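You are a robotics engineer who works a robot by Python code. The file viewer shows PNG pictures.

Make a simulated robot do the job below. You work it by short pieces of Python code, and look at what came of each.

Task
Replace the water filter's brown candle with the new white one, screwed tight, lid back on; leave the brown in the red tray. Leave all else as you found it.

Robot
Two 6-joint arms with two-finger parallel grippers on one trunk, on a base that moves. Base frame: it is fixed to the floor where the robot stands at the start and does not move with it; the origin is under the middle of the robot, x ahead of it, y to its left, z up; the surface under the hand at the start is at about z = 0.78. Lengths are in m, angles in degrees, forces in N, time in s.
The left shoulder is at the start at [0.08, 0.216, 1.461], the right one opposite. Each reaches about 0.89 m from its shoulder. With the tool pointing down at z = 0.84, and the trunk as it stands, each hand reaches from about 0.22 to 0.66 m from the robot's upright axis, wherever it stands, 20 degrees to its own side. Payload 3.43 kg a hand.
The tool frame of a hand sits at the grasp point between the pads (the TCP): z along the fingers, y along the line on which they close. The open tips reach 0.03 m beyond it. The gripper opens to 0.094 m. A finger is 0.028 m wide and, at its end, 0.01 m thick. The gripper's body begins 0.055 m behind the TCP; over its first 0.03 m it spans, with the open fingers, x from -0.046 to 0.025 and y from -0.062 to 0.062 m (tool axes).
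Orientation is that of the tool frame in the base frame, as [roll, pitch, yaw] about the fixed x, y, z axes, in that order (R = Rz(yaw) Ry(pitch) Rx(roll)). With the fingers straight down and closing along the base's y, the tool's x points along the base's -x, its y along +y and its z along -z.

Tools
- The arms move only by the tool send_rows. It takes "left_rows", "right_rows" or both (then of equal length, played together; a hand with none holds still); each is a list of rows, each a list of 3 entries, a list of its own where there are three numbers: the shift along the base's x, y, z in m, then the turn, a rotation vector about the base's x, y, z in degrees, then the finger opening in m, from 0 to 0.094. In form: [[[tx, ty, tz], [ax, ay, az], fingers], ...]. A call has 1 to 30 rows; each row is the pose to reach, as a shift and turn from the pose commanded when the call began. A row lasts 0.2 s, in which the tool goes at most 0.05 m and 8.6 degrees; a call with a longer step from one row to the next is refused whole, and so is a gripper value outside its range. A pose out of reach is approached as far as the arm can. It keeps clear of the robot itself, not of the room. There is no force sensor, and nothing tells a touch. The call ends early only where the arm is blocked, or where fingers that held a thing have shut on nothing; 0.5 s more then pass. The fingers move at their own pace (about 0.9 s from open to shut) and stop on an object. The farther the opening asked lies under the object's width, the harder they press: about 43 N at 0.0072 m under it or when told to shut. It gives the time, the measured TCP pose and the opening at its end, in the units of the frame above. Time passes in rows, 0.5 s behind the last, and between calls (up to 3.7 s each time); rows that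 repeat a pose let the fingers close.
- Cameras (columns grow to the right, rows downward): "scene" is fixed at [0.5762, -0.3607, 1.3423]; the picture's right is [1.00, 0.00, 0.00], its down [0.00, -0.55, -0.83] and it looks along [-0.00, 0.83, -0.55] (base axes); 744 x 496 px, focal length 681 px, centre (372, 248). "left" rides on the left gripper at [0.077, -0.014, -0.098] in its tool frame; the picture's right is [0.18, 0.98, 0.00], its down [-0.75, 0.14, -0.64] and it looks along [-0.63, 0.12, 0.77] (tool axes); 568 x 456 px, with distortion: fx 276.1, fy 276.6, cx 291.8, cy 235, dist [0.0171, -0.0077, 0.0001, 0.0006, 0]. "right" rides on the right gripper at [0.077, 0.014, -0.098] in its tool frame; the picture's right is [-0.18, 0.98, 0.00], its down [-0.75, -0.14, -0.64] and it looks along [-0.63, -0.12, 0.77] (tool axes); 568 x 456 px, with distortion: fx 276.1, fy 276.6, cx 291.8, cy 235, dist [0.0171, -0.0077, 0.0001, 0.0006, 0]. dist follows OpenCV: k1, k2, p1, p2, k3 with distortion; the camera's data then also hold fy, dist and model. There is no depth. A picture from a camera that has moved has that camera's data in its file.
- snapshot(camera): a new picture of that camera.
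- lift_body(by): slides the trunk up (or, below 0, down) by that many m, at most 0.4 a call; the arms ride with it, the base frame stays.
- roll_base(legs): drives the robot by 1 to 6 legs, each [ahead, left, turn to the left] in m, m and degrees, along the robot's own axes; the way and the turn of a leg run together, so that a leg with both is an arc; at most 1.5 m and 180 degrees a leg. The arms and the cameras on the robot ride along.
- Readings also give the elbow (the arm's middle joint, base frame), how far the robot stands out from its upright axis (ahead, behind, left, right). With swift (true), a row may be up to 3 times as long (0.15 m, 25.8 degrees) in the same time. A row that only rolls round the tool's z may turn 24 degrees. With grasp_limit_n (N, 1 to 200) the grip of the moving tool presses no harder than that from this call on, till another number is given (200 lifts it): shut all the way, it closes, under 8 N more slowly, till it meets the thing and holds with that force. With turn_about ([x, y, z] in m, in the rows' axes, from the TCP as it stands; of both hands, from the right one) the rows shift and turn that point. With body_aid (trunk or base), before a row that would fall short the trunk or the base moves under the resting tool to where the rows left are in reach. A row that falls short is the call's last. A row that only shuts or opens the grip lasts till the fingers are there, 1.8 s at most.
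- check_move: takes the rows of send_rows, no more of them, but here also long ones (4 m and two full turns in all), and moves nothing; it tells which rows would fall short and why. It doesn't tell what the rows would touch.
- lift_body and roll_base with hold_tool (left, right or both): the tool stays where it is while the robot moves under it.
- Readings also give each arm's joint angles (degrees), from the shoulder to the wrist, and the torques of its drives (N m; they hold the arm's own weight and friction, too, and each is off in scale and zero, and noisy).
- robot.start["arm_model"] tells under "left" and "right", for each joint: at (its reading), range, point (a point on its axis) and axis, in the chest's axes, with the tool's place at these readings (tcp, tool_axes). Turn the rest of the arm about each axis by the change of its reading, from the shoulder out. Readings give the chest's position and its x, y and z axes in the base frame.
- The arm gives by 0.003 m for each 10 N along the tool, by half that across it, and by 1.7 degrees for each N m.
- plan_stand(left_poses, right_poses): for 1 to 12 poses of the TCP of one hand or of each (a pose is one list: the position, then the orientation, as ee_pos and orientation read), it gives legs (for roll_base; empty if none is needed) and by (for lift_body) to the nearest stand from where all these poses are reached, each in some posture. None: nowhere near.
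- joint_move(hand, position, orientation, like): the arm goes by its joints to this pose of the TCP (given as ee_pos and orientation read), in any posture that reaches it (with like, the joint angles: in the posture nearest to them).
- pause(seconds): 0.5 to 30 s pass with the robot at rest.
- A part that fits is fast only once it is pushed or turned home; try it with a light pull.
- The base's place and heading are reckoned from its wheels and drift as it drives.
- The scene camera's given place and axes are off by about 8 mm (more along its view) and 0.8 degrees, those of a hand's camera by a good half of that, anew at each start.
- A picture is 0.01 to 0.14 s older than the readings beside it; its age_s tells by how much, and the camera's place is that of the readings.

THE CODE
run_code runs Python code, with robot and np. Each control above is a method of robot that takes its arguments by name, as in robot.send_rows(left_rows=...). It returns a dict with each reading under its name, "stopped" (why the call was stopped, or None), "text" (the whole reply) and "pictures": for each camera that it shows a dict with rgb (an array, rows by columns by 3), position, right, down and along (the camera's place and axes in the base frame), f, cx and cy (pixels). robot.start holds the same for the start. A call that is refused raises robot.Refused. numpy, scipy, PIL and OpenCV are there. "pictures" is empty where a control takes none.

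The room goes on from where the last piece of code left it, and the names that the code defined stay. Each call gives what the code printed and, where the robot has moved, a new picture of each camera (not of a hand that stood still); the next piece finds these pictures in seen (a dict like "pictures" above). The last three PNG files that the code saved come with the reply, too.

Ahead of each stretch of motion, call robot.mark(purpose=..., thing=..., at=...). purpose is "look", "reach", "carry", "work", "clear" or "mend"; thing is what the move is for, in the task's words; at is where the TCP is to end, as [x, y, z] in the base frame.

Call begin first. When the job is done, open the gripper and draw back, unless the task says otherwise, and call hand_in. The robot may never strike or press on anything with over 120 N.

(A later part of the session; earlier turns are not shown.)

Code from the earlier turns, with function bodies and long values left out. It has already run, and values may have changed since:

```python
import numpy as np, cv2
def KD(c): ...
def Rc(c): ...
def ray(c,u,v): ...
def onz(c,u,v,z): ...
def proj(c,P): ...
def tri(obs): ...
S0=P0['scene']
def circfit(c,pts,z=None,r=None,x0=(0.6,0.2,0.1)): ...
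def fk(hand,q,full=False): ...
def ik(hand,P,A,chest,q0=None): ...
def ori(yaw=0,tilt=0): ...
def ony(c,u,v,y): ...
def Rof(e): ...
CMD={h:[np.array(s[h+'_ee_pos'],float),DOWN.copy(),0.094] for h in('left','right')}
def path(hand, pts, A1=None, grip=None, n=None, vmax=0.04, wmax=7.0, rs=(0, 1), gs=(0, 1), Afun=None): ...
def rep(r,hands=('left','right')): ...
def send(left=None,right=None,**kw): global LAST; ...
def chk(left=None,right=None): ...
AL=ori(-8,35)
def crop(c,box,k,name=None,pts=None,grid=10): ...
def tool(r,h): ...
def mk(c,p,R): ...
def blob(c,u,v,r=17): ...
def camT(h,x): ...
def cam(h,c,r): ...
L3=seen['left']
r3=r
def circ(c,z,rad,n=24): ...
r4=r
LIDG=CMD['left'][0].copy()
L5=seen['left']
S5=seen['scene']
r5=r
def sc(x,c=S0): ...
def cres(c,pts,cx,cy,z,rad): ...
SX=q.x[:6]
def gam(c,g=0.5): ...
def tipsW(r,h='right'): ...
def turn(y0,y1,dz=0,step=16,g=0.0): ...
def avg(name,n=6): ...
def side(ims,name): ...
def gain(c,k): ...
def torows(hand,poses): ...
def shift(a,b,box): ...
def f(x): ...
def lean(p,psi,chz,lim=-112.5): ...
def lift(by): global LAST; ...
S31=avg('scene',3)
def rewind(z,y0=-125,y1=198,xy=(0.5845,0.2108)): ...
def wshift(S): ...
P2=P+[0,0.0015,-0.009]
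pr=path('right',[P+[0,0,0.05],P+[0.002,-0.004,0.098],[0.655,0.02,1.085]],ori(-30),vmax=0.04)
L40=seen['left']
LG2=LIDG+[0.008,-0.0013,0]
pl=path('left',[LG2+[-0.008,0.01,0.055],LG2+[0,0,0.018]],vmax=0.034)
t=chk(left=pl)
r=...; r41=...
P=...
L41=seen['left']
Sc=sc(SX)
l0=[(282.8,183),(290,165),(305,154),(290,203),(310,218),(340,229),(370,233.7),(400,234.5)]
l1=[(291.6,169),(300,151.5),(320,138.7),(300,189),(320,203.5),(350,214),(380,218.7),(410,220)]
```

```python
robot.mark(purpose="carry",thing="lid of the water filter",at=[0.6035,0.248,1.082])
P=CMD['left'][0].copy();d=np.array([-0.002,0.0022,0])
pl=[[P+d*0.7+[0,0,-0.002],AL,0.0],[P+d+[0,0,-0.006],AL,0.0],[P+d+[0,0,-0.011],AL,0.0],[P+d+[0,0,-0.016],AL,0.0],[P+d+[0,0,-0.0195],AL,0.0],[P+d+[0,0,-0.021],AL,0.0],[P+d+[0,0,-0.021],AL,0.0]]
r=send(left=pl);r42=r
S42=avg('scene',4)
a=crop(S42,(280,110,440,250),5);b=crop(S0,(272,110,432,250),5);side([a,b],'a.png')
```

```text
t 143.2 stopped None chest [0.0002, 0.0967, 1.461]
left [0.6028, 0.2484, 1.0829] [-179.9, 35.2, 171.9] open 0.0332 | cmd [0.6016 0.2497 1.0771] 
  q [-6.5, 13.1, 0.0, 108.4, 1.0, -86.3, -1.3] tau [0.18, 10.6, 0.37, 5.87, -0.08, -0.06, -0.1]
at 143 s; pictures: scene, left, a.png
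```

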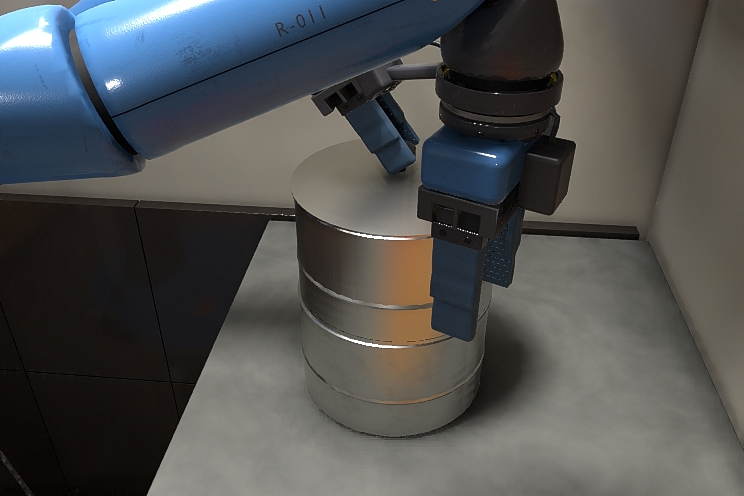

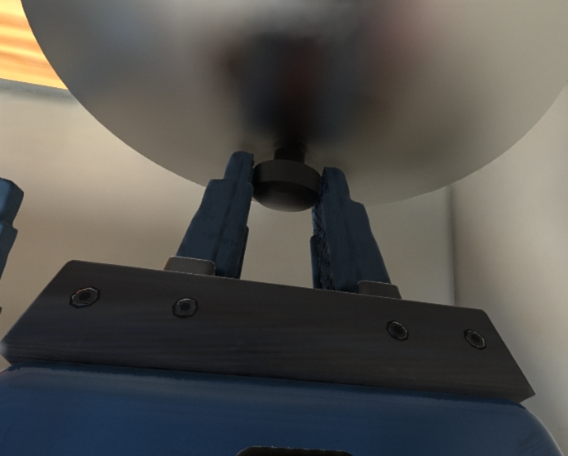

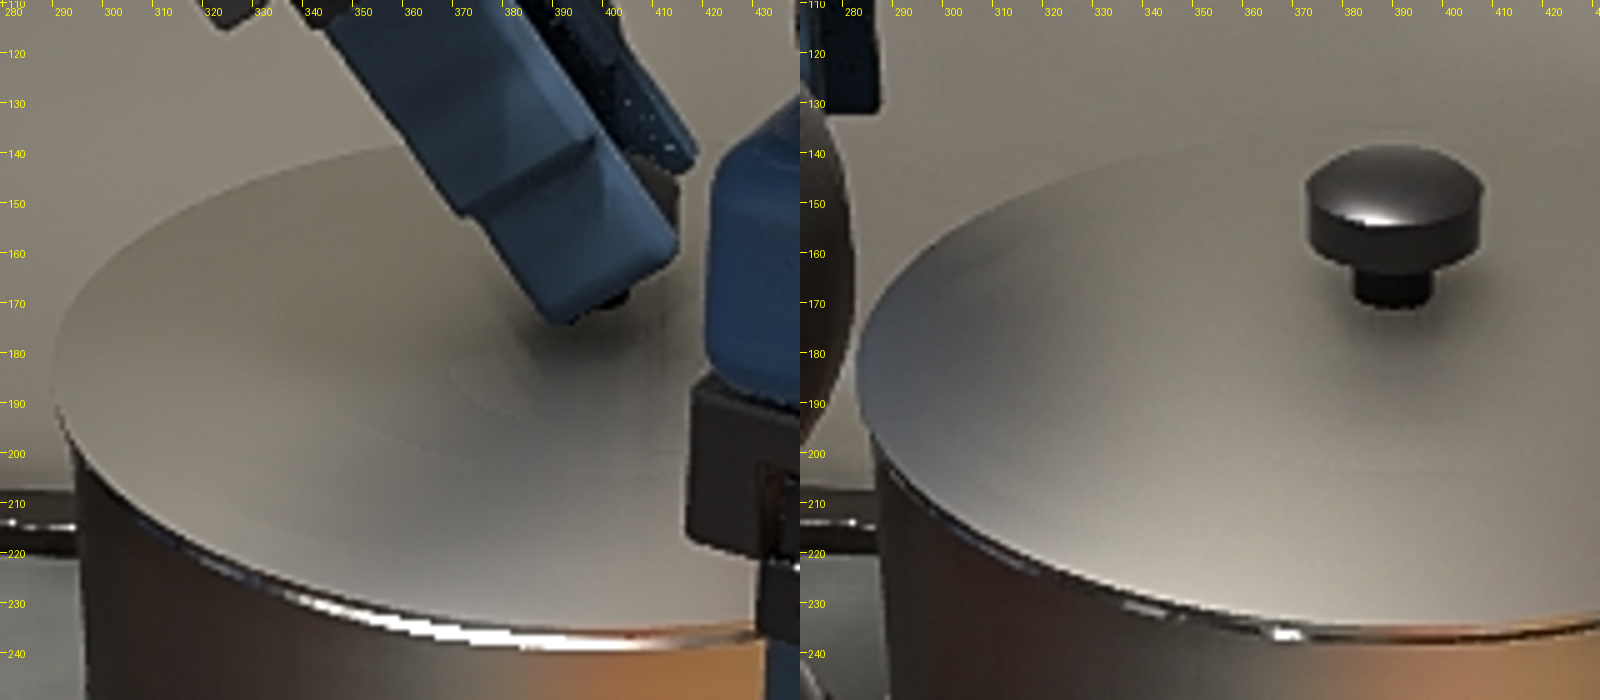

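```python
P=CMD['left'][0]+[0,0,0.0035]
END=np.array([0.50,0.30,1.16])
robot.mark(purpose="clear",thing="lid of the water filter",at=[float(x) for x in END])
r=send(left=[[P,AL,0.06]])
assert r['left_opening']>0.05
pl=path('left',[P-0.08*AL[:,2],END],grip=0.094,vmax=0.035)
t=chk(left=pl)
if 'every row' in t:
    r=send(left=pl);r43=r
    S43=avg('scene',4)
    a=crop(S43,(280,110,440,450),3);b=crop(S0,(272,110,432,450),3);side([a,b],'a.png')
```

```text
t 144.7 stopped None chest [-0.0011, 0.0969, 1.4604]
left [0.6044, 0.2485, 1.0838] [-179.9, 35.2, 171.9] open 0.0602 | cmd [0.6016 0.2497 1.0806] 
  q [-6.5, 13.3, 0.0, 108.2, 1.0, -86.5, -1.3] tau [-1.03, 13.45, 0.47, 6.36, 0.01, 0.68, -0.06]
every row is in reach
t 146.3 stopped None chest [-0.0015, 0.097, 1.4604]
left [0.5013, 0.2977, 1.1632] [-179.8, 35.3, 171.9] open 0.0939 | cmd [0.5  0.3  1.16] 
  q [0.5, 6.3, 0.0, 135.2, 5.4, -106.5, -5.5] tau [-0.97, 9.55, 0.42, 5.22, 0.06, 0.53, -0.07]
at 146 s; pictures: scene, left, a.png
```

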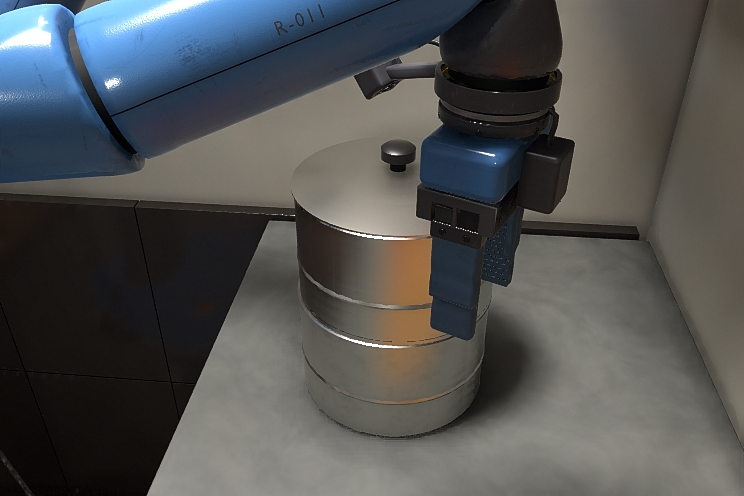

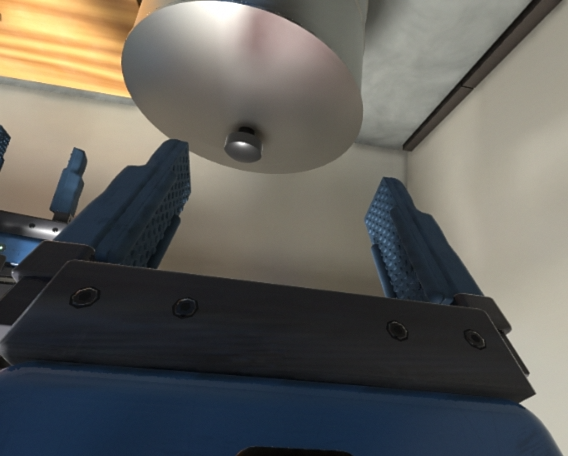

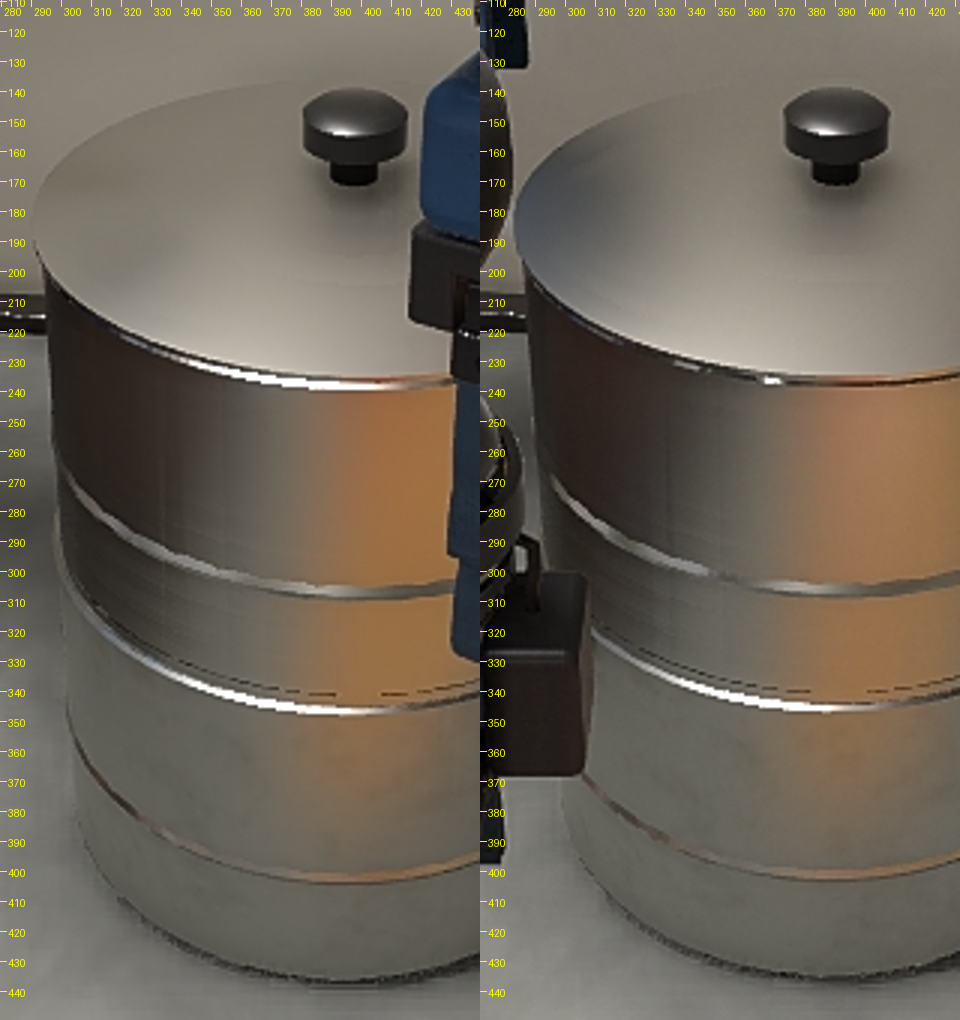

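Request:
hand_in()

```text
Handed in.
```

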